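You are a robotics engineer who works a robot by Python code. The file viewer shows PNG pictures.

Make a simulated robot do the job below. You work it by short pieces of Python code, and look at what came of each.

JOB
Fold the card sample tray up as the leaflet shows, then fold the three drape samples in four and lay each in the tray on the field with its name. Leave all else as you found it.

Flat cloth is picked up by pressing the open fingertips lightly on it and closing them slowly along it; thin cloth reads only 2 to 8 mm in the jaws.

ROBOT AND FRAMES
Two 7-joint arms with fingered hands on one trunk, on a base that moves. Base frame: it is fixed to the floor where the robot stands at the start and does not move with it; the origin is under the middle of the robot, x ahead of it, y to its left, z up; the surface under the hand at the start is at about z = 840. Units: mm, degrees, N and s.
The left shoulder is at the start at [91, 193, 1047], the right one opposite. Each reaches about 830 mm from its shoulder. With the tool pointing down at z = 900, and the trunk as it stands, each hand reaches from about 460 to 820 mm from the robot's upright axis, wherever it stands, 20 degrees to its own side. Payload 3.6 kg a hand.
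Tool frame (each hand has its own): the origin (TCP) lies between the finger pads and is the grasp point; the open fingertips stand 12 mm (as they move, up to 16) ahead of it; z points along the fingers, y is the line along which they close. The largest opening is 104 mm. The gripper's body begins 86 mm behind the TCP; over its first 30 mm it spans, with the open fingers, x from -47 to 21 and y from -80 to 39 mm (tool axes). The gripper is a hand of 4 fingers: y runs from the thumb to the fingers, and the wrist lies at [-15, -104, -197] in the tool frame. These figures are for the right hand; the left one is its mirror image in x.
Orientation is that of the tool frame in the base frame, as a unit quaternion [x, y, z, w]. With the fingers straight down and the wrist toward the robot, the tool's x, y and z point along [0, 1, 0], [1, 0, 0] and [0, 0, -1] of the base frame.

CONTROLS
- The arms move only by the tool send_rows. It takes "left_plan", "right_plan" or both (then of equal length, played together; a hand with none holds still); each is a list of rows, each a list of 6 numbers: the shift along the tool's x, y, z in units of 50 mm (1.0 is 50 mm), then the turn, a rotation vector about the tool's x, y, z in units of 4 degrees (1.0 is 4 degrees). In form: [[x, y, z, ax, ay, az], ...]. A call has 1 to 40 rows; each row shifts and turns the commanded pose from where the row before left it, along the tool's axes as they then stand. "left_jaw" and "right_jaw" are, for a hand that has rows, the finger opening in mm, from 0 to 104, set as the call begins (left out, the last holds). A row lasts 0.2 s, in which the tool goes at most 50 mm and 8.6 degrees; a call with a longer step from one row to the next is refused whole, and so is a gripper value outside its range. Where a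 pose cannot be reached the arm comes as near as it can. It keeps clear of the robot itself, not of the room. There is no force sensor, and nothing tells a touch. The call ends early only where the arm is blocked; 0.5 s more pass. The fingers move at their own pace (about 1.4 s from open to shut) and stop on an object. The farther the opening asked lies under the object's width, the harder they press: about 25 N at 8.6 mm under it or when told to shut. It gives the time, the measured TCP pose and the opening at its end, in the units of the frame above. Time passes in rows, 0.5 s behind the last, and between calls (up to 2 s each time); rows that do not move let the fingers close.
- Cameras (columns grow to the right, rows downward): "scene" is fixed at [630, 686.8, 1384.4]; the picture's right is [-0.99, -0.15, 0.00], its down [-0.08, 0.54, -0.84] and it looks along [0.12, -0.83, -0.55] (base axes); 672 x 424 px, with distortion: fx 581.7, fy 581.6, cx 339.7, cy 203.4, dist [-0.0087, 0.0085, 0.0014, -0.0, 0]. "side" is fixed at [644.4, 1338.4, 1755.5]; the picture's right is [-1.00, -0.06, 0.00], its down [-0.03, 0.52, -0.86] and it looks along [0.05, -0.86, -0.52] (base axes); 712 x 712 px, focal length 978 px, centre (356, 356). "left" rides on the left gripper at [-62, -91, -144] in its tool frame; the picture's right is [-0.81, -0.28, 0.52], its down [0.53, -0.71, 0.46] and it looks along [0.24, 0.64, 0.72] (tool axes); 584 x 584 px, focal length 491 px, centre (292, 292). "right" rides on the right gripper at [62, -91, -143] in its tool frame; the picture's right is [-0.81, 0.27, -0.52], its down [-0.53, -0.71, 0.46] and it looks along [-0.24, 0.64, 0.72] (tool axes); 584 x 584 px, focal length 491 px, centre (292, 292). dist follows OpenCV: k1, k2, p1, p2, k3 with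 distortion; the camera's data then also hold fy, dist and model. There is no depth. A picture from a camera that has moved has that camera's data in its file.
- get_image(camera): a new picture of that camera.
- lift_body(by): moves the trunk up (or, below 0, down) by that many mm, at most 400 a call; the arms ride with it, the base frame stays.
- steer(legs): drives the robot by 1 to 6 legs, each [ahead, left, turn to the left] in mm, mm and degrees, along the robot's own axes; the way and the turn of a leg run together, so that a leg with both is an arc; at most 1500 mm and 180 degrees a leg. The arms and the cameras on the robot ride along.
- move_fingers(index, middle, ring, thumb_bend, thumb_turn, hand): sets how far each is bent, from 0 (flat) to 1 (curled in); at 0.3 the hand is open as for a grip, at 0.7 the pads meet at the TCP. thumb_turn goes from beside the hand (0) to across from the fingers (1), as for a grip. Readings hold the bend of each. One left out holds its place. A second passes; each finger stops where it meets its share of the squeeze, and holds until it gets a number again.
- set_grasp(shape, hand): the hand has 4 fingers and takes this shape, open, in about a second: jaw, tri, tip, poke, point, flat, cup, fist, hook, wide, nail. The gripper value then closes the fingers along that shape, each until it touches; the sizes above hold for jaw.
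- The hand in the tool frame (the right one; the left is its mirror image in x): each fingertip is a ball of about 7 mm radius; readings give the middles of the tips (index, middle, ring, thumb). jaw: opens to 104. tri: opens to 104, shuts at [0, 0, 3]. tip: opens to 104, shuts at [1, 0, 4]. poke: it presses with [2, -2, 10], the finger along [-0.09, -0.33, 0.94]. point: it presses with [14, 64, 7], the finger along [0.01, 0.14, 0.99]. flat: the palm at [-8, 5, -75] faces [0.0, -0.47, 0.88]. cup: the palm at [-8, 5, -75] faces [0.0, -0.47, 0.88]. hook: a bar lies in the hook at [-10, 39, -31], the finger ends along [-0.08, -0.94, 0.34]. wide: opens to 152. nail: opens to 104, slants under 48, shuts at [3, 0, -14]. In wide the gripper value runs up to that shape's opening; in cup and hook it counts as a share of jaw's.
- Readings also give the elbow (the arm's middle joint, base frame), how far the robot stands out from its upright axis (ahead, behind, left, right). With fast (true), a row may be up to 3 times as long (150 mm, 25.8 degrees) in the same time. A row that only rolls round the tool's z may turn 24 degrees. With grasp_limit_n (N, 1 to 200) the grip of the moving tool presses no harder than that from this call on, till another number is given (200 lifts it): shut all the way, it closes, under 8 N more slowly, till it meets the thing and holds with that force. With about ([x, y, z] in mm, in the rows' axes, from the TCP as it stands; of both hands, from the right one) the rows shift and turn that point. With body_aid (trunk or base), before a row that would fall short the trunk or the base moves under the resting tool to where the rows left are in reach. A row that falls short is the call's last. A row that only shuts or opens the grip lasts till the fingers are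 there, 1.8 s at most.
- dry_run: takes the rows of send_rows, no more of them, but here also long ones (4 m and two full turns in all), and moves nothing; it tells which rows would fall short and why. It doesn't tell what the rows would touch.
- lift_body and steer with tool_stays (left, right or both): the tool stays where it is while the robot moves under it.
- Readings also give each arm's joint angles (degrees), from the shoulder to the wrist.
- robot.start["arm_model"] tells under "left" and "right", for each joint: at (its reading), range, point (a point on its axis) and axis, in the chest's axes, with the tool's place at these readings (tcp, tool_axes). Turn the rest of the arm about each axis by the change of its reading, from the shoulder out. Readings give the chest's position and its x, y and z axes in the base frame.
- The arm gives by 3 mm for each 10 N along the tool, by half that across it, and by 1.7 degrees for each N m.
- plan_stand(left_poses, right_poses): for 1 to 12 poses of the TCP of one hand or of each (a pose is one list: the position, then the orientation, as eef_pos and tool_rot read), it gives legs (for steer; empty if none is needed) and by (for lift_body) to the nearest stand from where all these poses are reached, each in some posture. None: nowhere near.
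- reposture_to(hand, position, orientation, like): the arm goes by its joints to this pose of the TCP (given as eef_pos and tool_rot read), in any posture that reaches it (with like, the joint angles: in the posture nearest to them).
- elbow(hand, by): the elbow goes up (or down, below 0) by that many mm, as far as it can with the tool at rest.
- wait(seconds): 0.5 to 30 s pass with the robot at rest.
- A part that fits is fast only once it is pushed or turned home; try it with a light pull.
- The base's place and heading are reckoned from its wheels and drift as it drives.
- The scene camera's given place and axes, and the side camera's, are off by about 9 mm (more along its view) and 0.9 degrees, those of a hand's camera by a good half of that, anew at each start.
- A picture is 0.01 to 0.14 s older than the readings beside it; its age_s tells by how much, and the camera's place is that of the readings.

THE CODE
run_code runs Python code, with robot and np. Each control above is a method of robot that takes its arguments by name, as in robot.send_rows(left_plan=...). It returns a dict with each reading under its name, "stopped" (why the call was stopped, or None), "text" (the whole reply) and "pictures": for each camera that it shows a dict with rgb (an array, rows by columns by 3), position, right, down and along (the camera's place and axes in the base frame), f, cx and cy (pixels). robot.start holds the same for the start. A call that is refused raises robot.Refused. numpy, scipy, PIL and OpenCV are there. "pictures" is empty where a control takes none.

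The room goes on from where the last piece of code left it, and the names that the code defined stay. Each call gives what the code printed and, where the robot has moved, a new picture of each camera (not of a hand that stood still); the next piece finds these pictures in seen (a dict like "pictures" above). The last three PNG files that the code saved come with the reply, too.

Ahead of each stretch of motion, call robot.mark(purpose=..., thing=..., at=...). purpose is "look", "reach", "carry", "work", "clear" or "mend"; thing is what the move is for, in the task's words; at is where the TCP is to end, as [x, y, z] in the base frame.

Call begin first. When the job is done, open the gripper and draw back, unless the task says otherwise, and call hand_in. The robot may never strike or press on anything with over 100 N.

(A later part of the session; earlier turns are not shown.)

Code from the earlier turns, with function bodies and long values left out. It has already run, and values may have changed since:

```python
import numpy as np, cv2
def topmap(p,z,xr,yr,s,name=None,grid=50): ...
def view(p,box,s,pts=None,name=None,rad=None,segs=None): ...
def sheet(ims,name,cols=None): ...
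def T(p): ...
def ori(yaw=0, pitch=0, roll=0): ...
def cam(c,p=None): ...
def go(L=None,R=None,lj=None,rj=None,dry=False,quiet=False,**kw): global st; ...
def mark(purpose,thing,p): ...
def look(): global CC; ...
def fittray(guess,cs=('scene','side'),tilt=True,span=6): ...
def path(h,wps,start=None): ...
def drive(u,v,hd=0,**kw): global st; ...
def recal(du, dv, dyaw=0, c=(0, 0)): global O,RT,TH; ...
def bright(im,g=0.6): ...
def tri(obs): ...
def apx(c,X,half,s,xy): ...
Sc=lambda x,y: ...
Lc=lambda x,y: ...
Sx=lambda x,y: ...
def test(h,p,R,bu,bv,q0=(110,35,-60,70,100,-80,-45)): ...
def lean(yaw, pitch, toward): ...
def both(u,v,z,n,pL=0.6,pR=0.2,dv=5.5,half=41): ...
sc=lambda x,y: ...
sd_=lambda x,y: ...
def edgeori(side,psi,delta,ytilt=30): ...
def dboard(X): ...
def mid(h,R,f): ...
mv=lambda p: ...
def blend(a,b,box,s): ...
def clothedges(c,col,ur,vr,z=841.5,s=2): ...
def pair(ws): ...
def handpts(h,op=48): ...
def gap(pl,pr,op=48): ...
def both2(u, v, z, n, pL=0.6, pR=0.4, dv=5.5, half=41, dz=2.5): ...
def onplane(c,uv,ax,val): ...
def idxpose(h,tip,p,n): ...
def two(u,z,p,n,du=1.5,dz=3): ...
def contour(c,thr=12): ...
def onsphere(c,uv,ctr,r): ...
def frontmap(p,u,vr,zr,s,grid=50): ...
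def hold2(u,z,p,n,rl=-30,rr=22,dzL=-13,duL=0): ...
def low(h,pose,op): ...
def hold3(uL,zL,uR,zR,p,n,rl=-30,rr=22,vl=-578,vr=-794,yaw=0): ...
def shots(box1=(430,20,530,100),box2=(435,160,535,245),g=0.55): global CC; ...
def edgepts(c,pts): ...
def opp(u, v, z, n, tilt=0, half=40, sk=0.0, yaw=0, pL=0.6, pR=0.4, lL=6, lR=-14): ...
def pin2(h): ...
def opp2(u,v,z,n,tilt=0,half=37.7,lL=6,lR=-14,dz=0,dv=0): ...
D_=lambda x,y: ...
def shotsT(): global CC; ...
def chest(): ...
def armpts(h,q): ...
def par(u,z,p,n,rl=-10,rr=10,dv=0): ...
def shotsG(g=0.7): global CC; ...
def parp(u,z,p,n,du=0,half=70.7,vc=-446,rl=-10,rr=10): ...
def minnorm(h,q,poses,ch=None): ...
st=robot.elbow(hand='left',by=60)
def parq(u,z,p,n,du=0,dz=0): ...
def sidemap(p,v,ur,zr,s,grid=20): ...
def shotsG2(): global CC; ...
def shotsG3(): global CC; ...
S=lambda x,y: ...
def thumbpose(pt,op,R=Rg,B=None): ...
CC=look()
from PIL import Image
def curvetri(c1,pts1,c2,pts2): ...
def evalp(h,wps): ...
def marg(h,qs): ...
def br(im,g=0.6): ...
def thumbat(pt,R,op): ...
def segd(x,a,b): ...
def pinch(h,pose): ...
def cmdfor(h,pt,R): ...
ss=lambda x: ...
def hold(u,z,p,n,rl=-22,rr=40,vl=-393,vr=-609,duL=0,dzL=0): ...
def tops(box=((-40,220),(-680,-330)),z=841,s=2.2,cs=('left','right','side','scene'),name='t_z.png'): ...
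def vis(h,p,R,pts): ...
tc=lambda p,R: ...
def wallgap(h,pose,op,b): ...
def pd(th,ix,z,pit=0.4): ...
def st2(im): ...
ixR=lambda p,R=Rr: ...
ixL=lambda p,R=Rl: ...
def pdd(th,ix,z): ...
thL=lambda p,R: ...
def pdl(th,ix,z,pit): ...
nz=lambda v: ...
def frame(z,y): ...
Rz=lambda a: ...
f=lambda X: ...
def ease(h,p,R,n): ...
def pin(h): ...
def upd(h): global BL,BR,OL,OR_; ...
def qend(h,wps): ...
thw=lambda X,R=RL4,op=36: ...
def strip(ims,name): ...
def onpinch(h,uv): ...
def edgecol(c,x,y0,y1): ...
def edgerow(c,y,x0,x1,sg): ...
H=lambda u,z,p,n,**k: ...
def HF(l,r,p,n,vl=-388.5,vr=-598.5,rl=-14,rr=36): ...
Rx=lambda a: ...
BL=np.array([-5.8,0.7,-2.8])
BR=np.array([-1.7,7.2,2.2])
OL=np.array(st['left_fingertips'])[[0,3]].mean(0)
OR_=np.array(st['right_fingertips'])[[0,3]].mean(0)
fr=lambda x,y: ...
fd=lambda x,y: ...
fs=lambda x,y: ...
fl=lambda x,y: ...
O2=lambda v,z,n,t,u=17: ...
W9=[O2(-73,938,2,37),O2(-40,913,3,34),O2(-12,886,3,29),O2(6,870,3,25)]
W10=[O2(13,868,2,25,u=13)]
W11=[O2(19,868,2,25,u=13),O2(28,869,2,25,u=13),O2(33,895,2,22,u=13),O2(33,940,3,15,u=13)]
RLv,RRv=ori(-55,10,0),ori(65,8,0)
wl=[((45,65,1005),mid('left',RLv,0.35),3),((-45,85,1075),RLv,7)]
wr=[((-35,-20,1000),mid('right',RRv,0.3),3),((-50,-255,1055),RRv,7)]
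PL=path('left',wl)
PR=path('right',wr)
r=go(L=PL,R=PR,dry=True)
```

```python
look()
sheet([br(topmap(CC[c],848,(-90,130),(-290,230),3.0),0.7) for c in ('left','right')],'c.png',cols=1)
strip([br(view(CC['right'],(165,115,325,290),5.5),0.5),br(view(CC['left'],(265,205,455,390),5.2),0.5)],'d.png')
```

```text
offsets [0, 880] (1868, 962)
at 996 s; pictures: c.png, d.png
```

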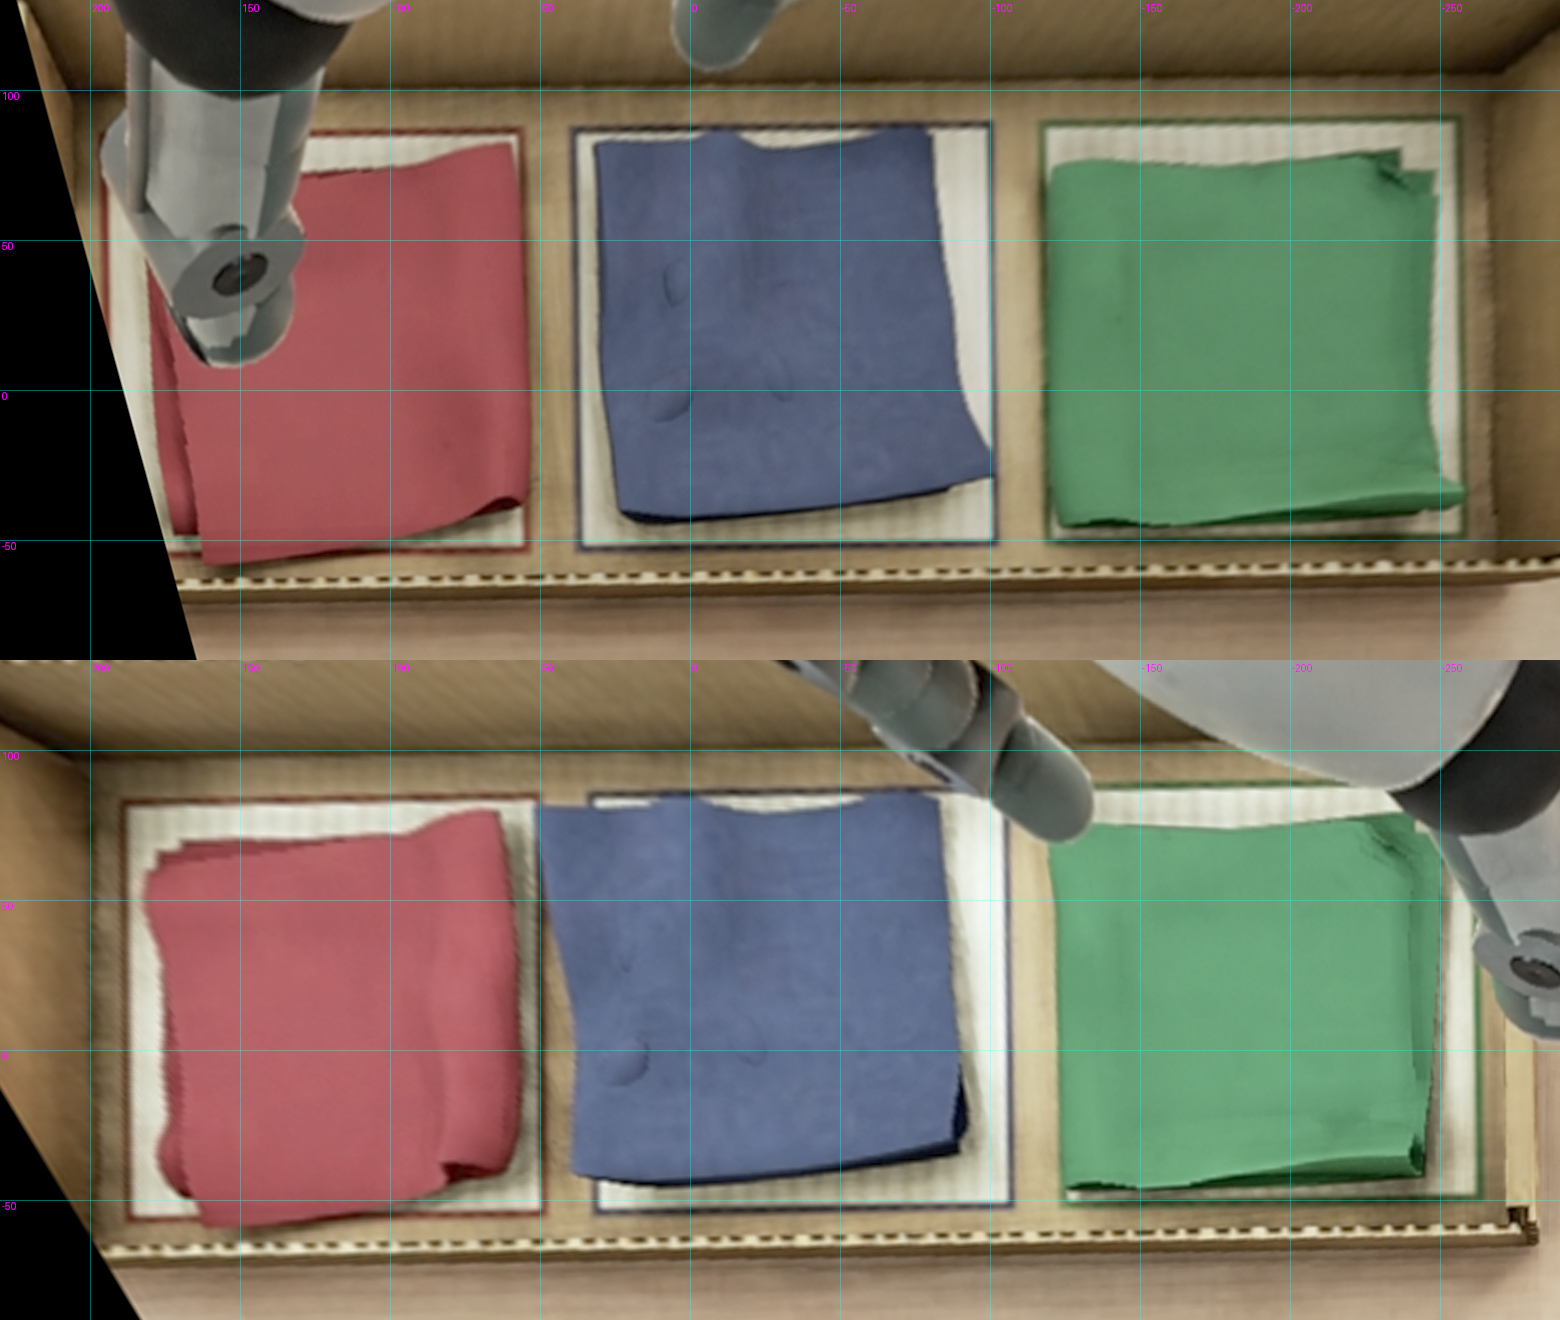

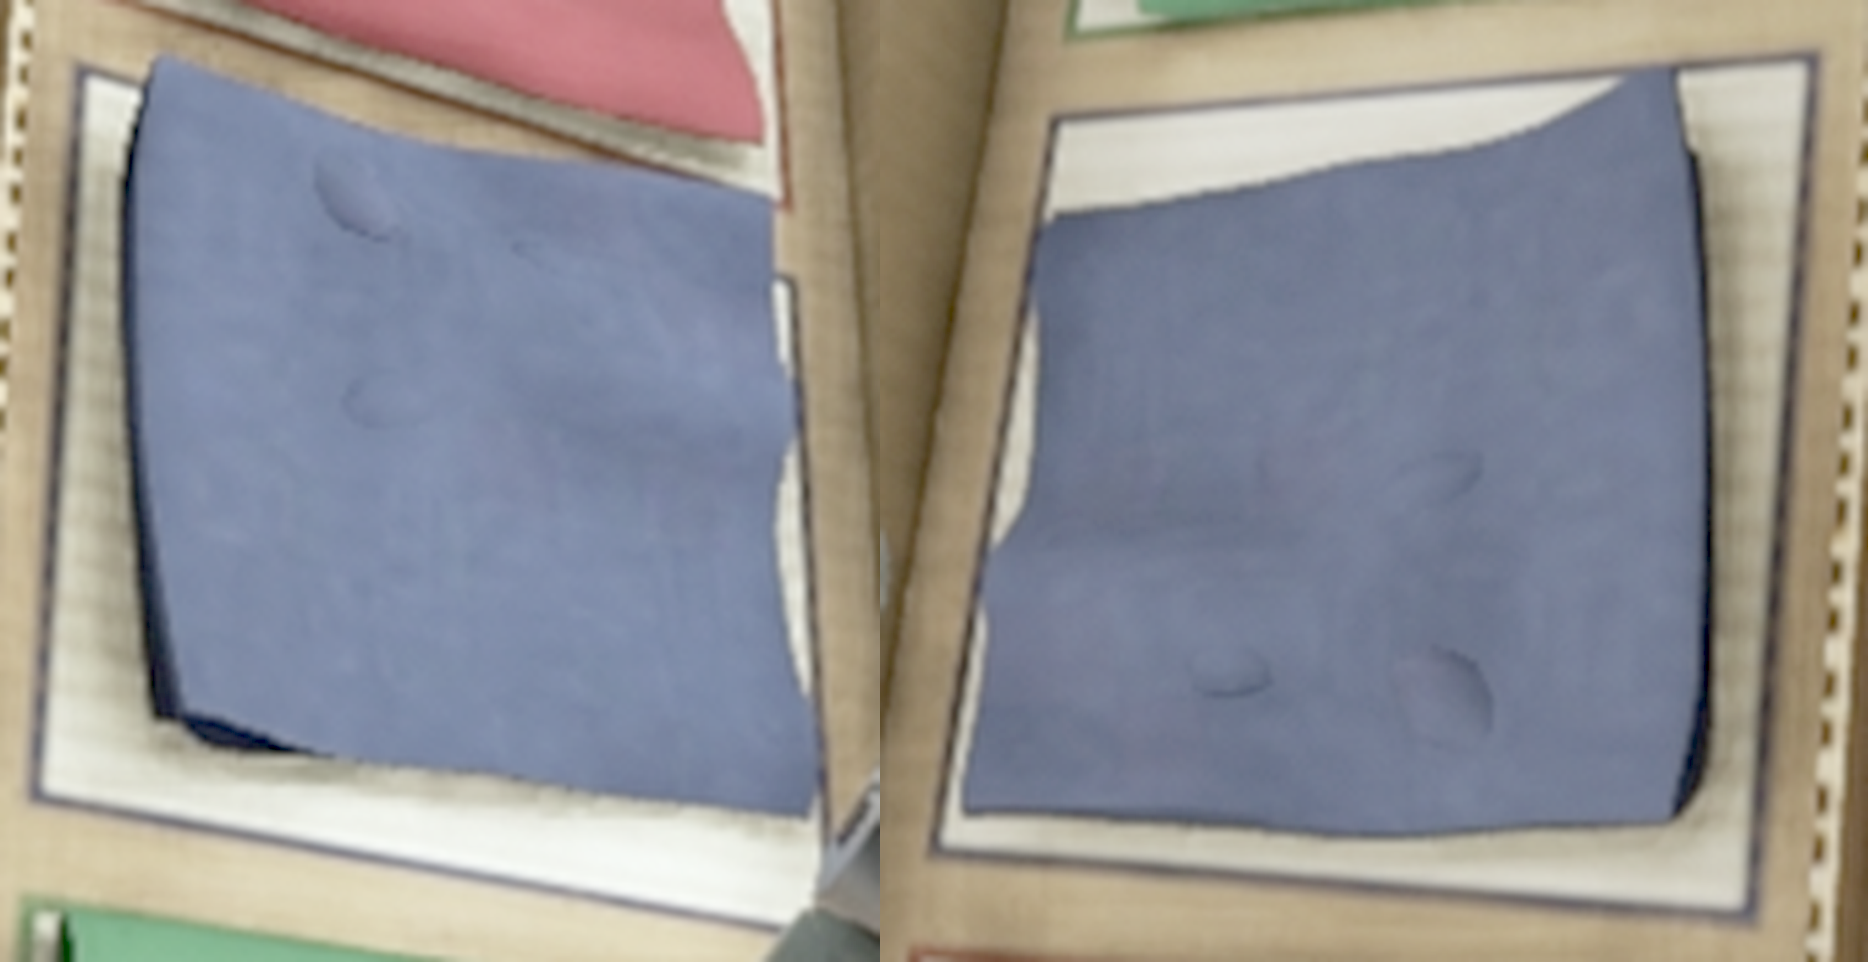

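View /workdir/runs/start0/c.png

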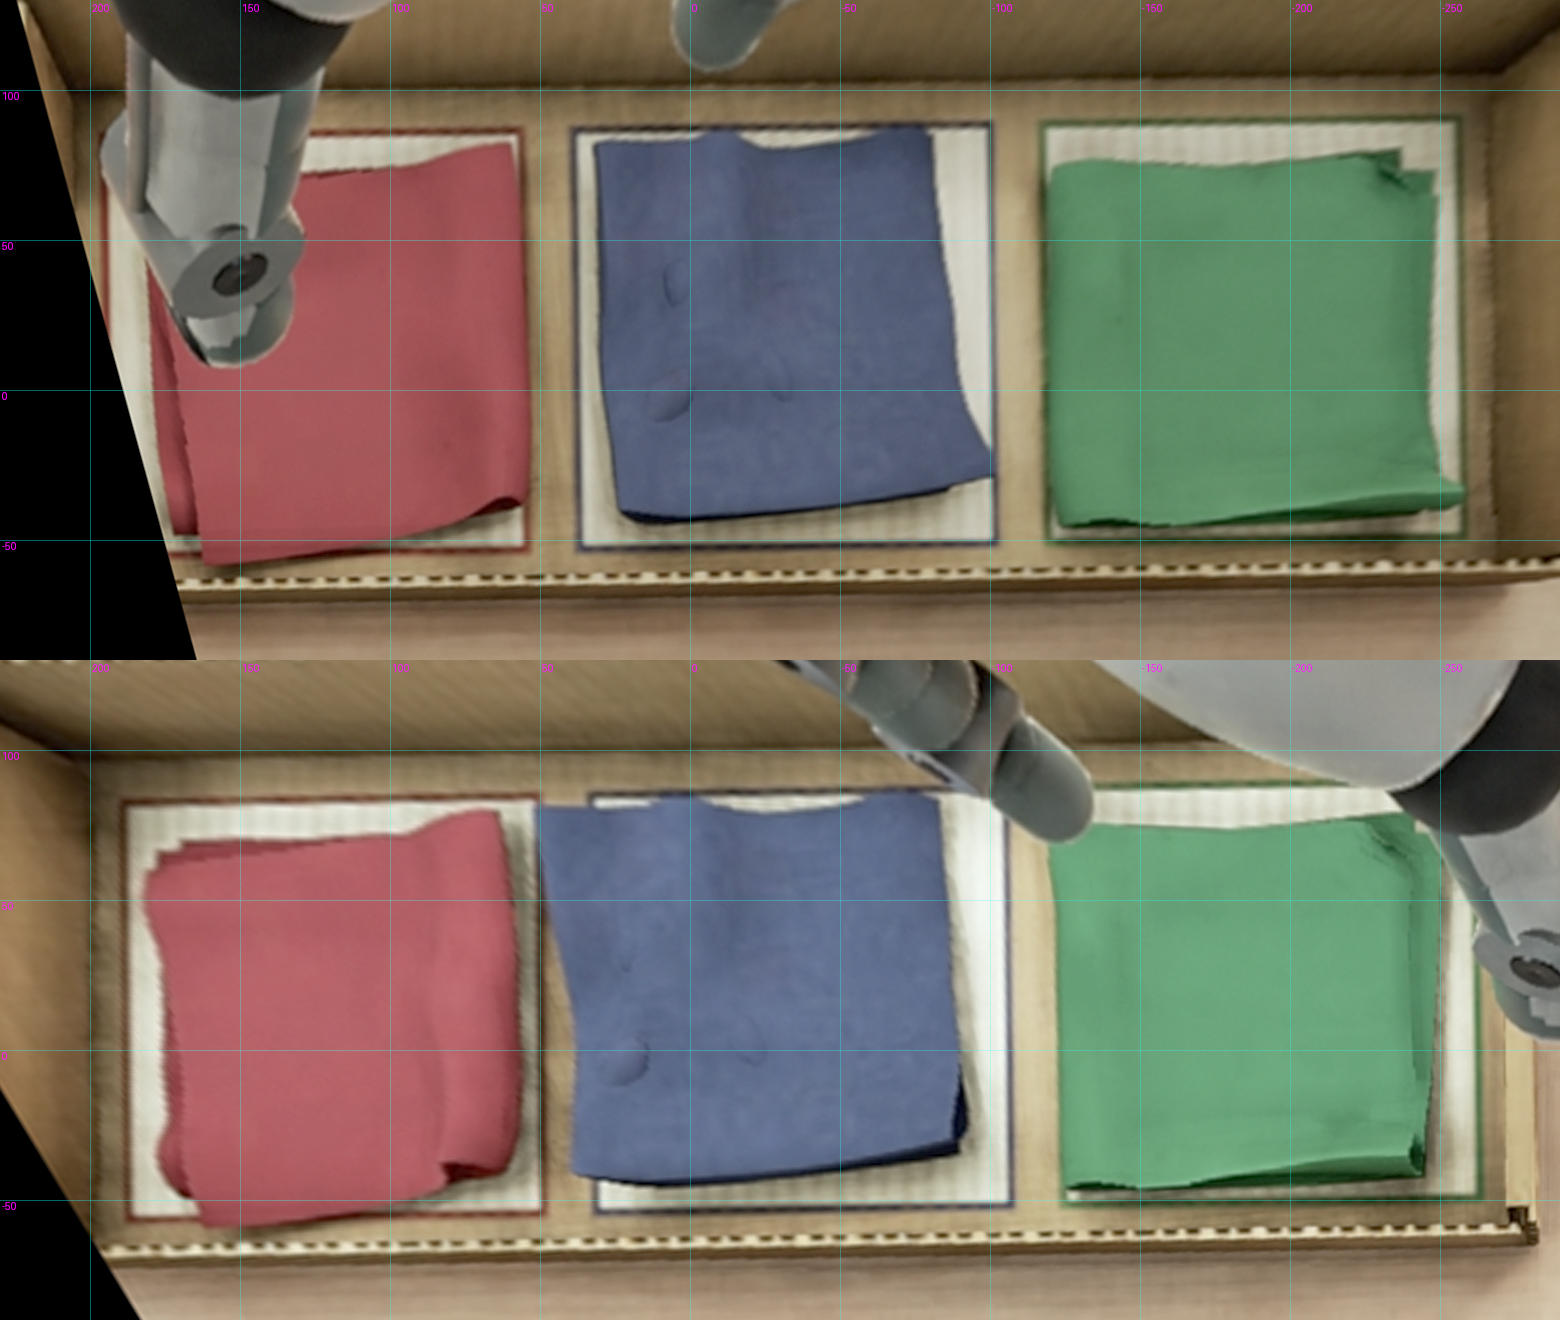

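View /workdir/runs/start0/d.png

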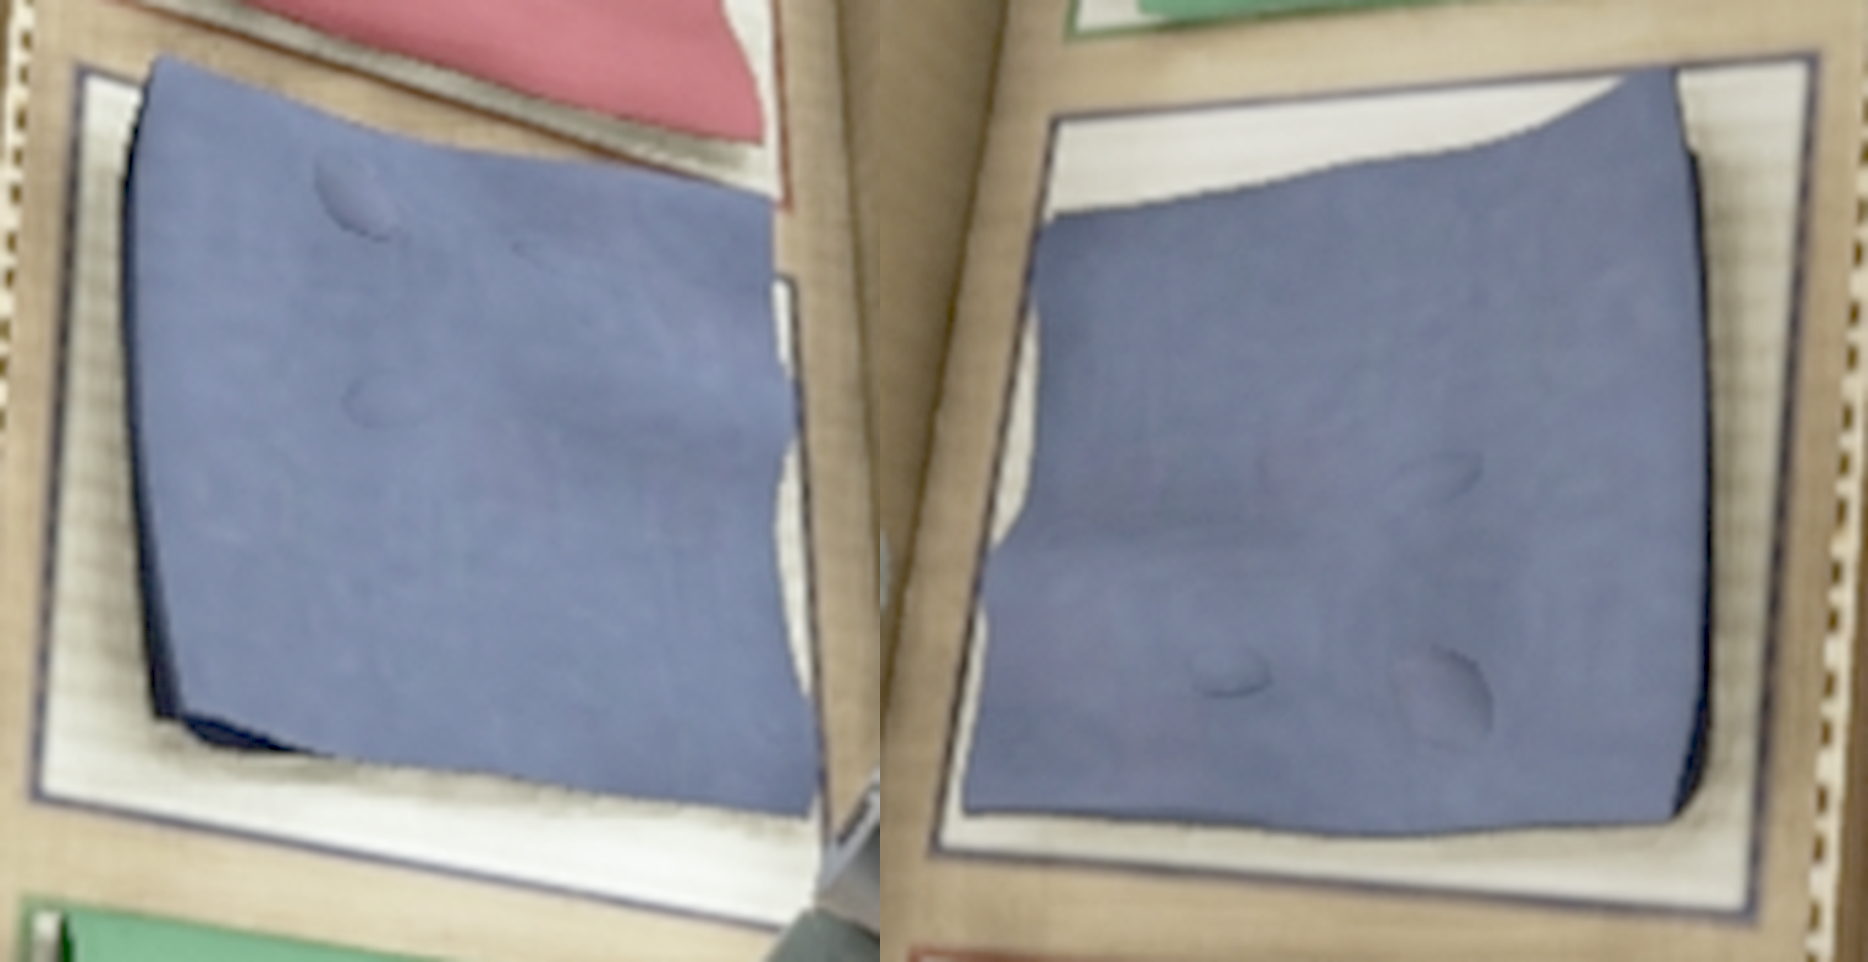

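```python
fr=lambda x,y:(165+x/5.5-0.5,115+y/5.5-0.5)
fl=lambda x,y:(265+(x-880)/5.2-0.5,205+y/5.2-0.5)
for nme,a,b in (('free corner',(808,817),(1053,215)),('spine far',(775,198),(965,812)),('spine near',(160,55),(1672,818)),('fold1 right',(185,712),(1672,68))):
    print(nme,tri([('right',fr(*a)),('left',fl(*b))]))
print('field corners',tri([('right',fr(33,798)),('left',fl(1818,55))]),tri([('right',fr(792,277)),('left',fl(935,852))]))
acc={c:np.mean([cam(c)['rgb'].astype(float) for _ in range(5)],0) for c in ('right','left','scene')}
def av(c): p=dict(CC[c]); p['rgb']=acc[c].astype(np.uint8); return p
sheet([br(view(av('right'),(185,225,325,280),13),0.5),br(view(av('scene'),(365,155,470,220),12),0.5)],'c.png',cols=1)
```

```text
free corner (array([ 85.6, -80.9, 846.2]), [0.9, 0.9])
spine far (array([ 70.9,  34.7, 866.4]), [0.2, 0.3])
spine near (array([-44.4,  26. , 863. ]), [0.1, 0.1])
fold1 right (array([-32.7, -94.6, 861.3]), [0.6, 0.6])
field corners (array([ -50.6, -104.6,  843. ]), [0.4, 0.4]) (array([ 88.4,  38.4, 843.7]), [0.6, 0.7])
at 996 s; pictures: c.png
```

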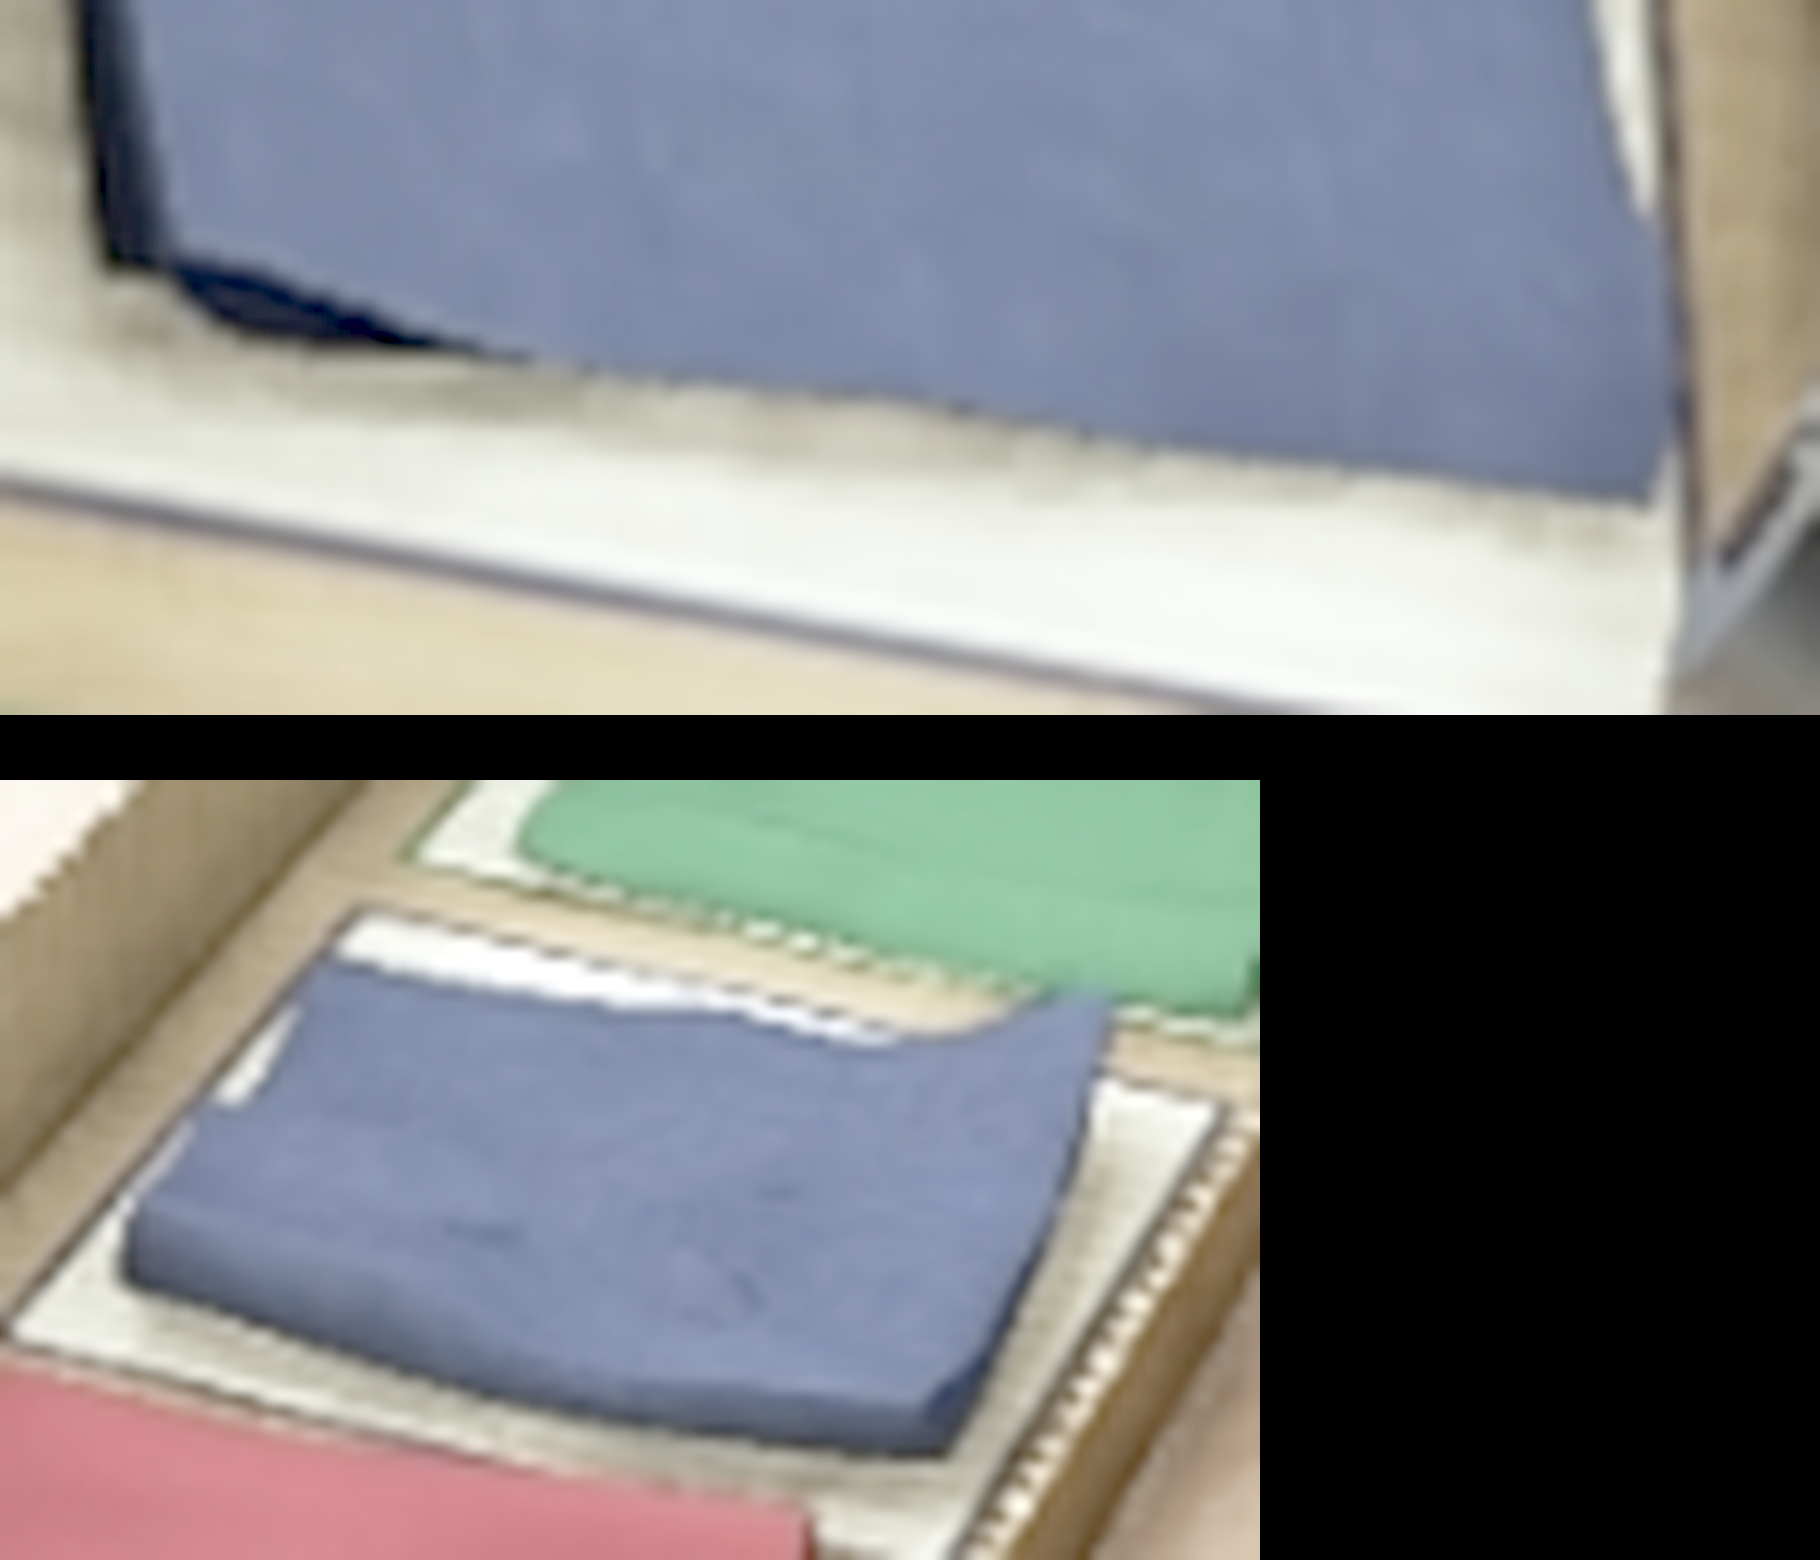

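View /workdir/runs/start0/c.png

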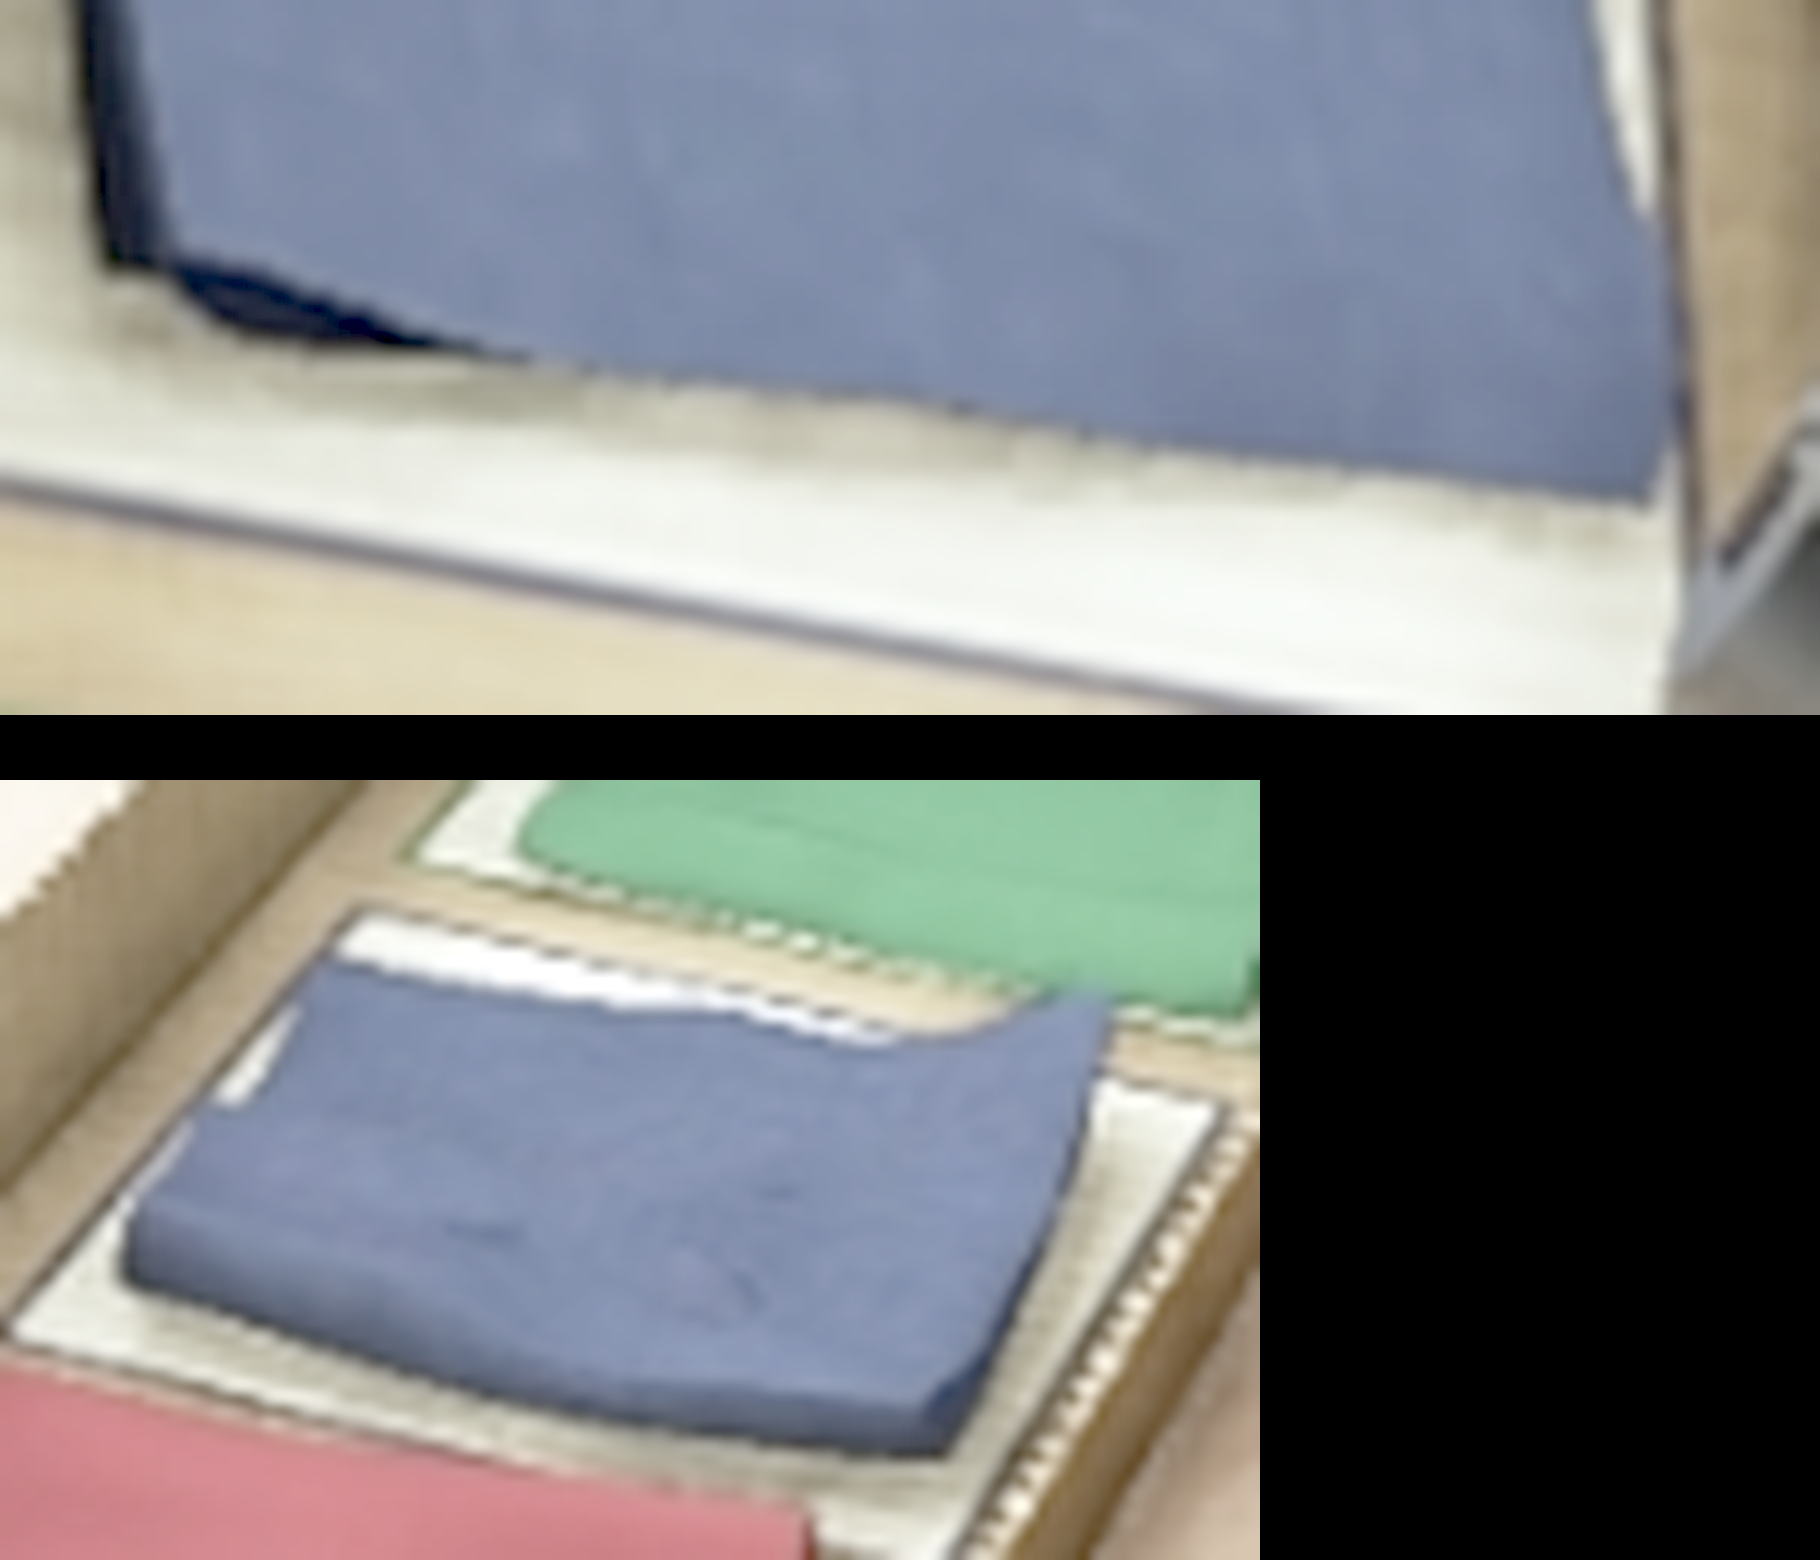

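```python
s0=robot.start['pictures']
ims=[]
for c in ('scene','side'):
    a=s0[c]['rgb']; b=CC[c]['rgb']; ims+=[Image.fromarray(a),Image.fromarray(b),Image.fromarray(np.clip(np.abs(a.astype(int)-b).astype(float)*2,0,255).astype(np.uint8))]
sheet(ims,'c.png',cols=3)
strip([br(view(CC['scene'],(290,95,515,300),4),0.8),br(view(CC['left'],(270,0,490,130),4.5),0.7),br(view(CC['right'],(160,0,350,110),3.4),0.7)],'d.png')
print(fittray((17,-30,1.5),cs=('scene','side'),tilt=False), st['left_opening'],st['right_opening'])
```

```text
offsets [0, 900, 1890] (2536, 820)
(array([ 17.34, -30.87,   1.73]), np.float64(-9.1)) 71.5 67.7
at 996 s; pictures: none, as the robot has not moved
```

View /workdir/runs/start0/d.png

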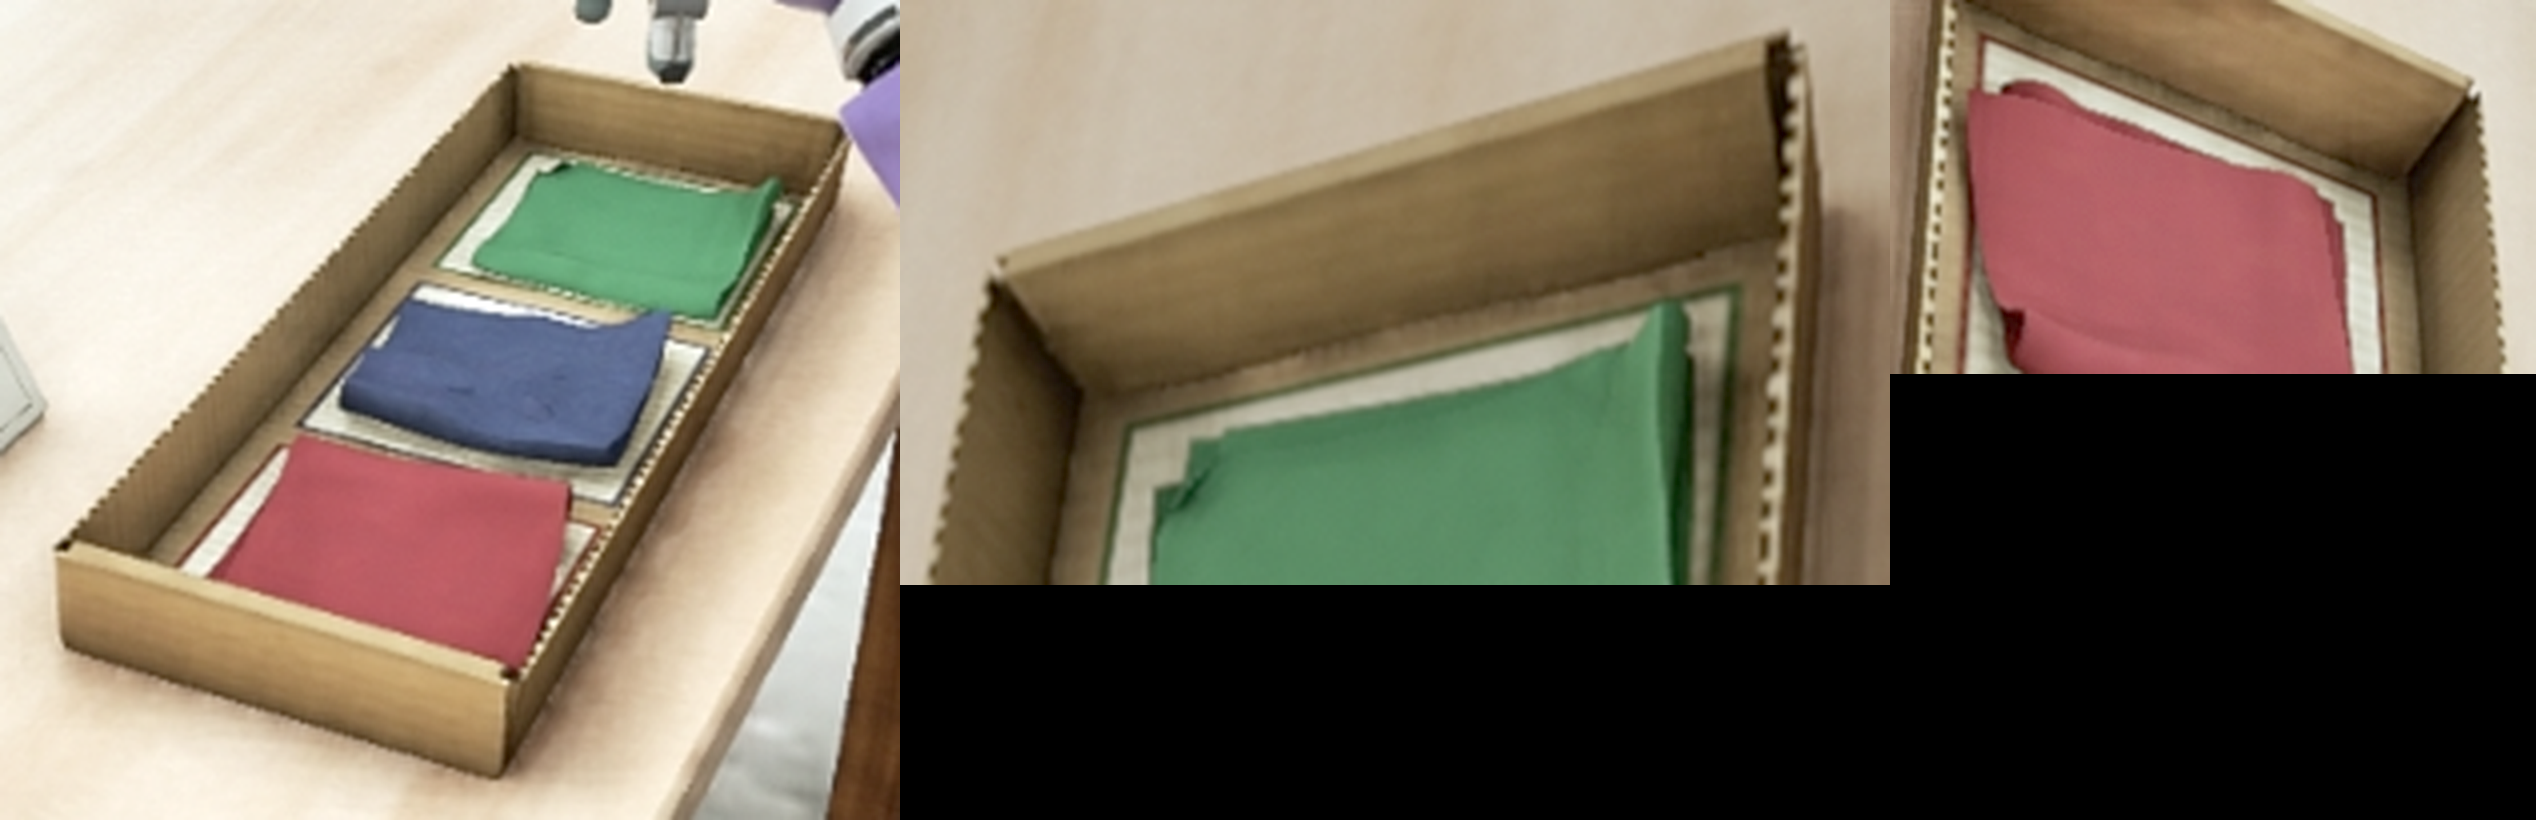

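View /workdir/runs/start0/c.png

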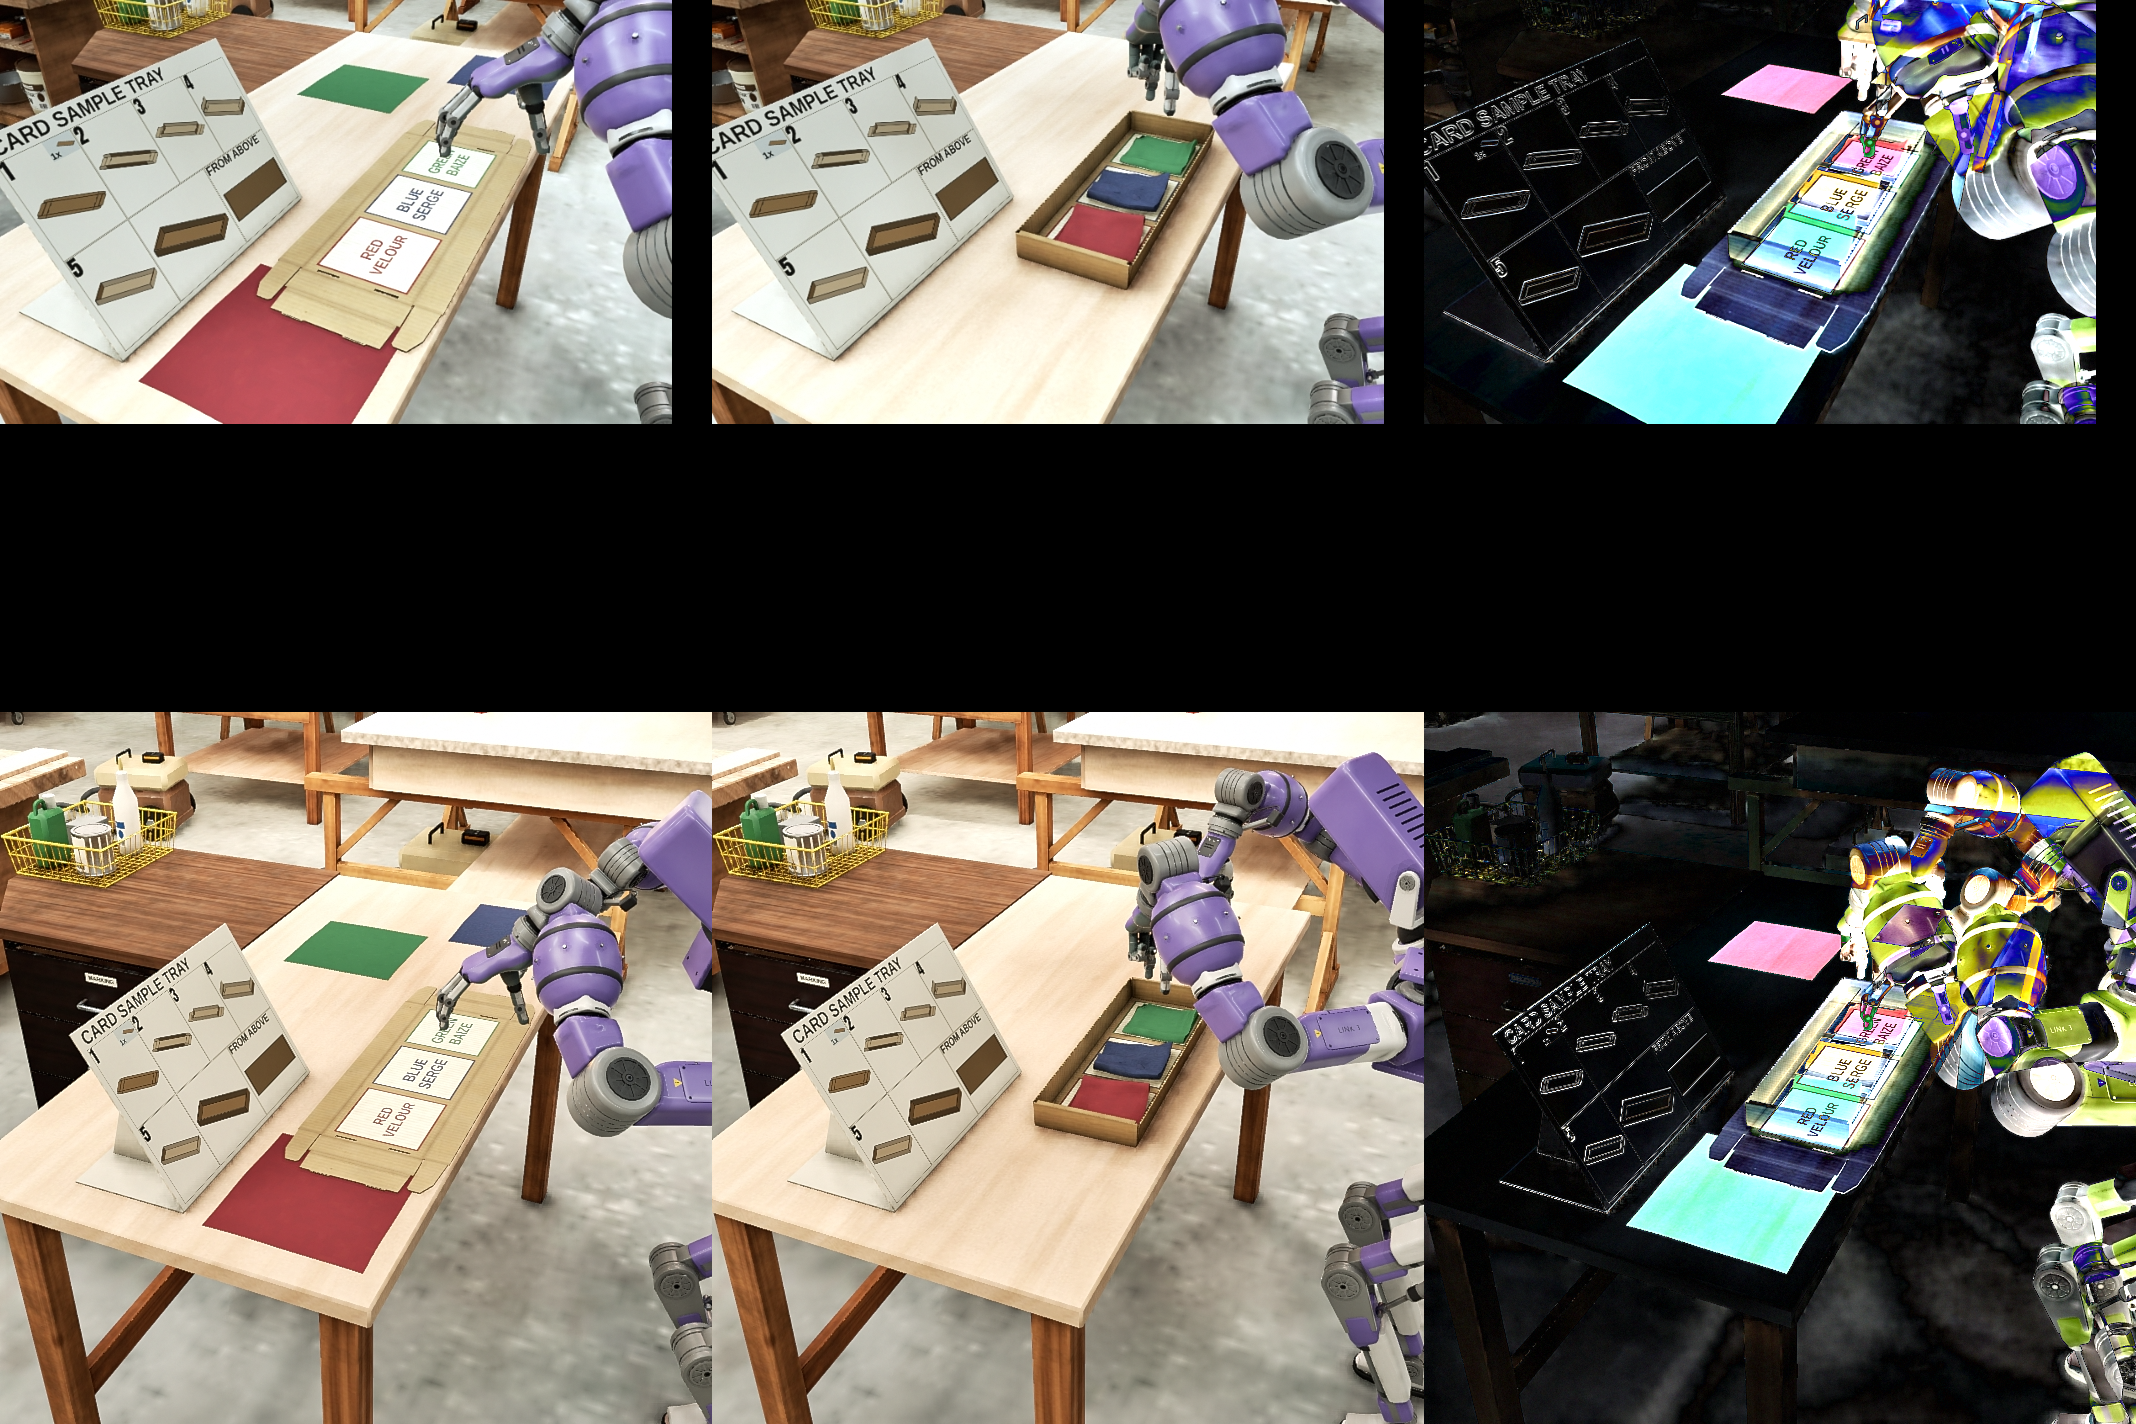

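Request:
hand_in()

```text
Handed in.
```

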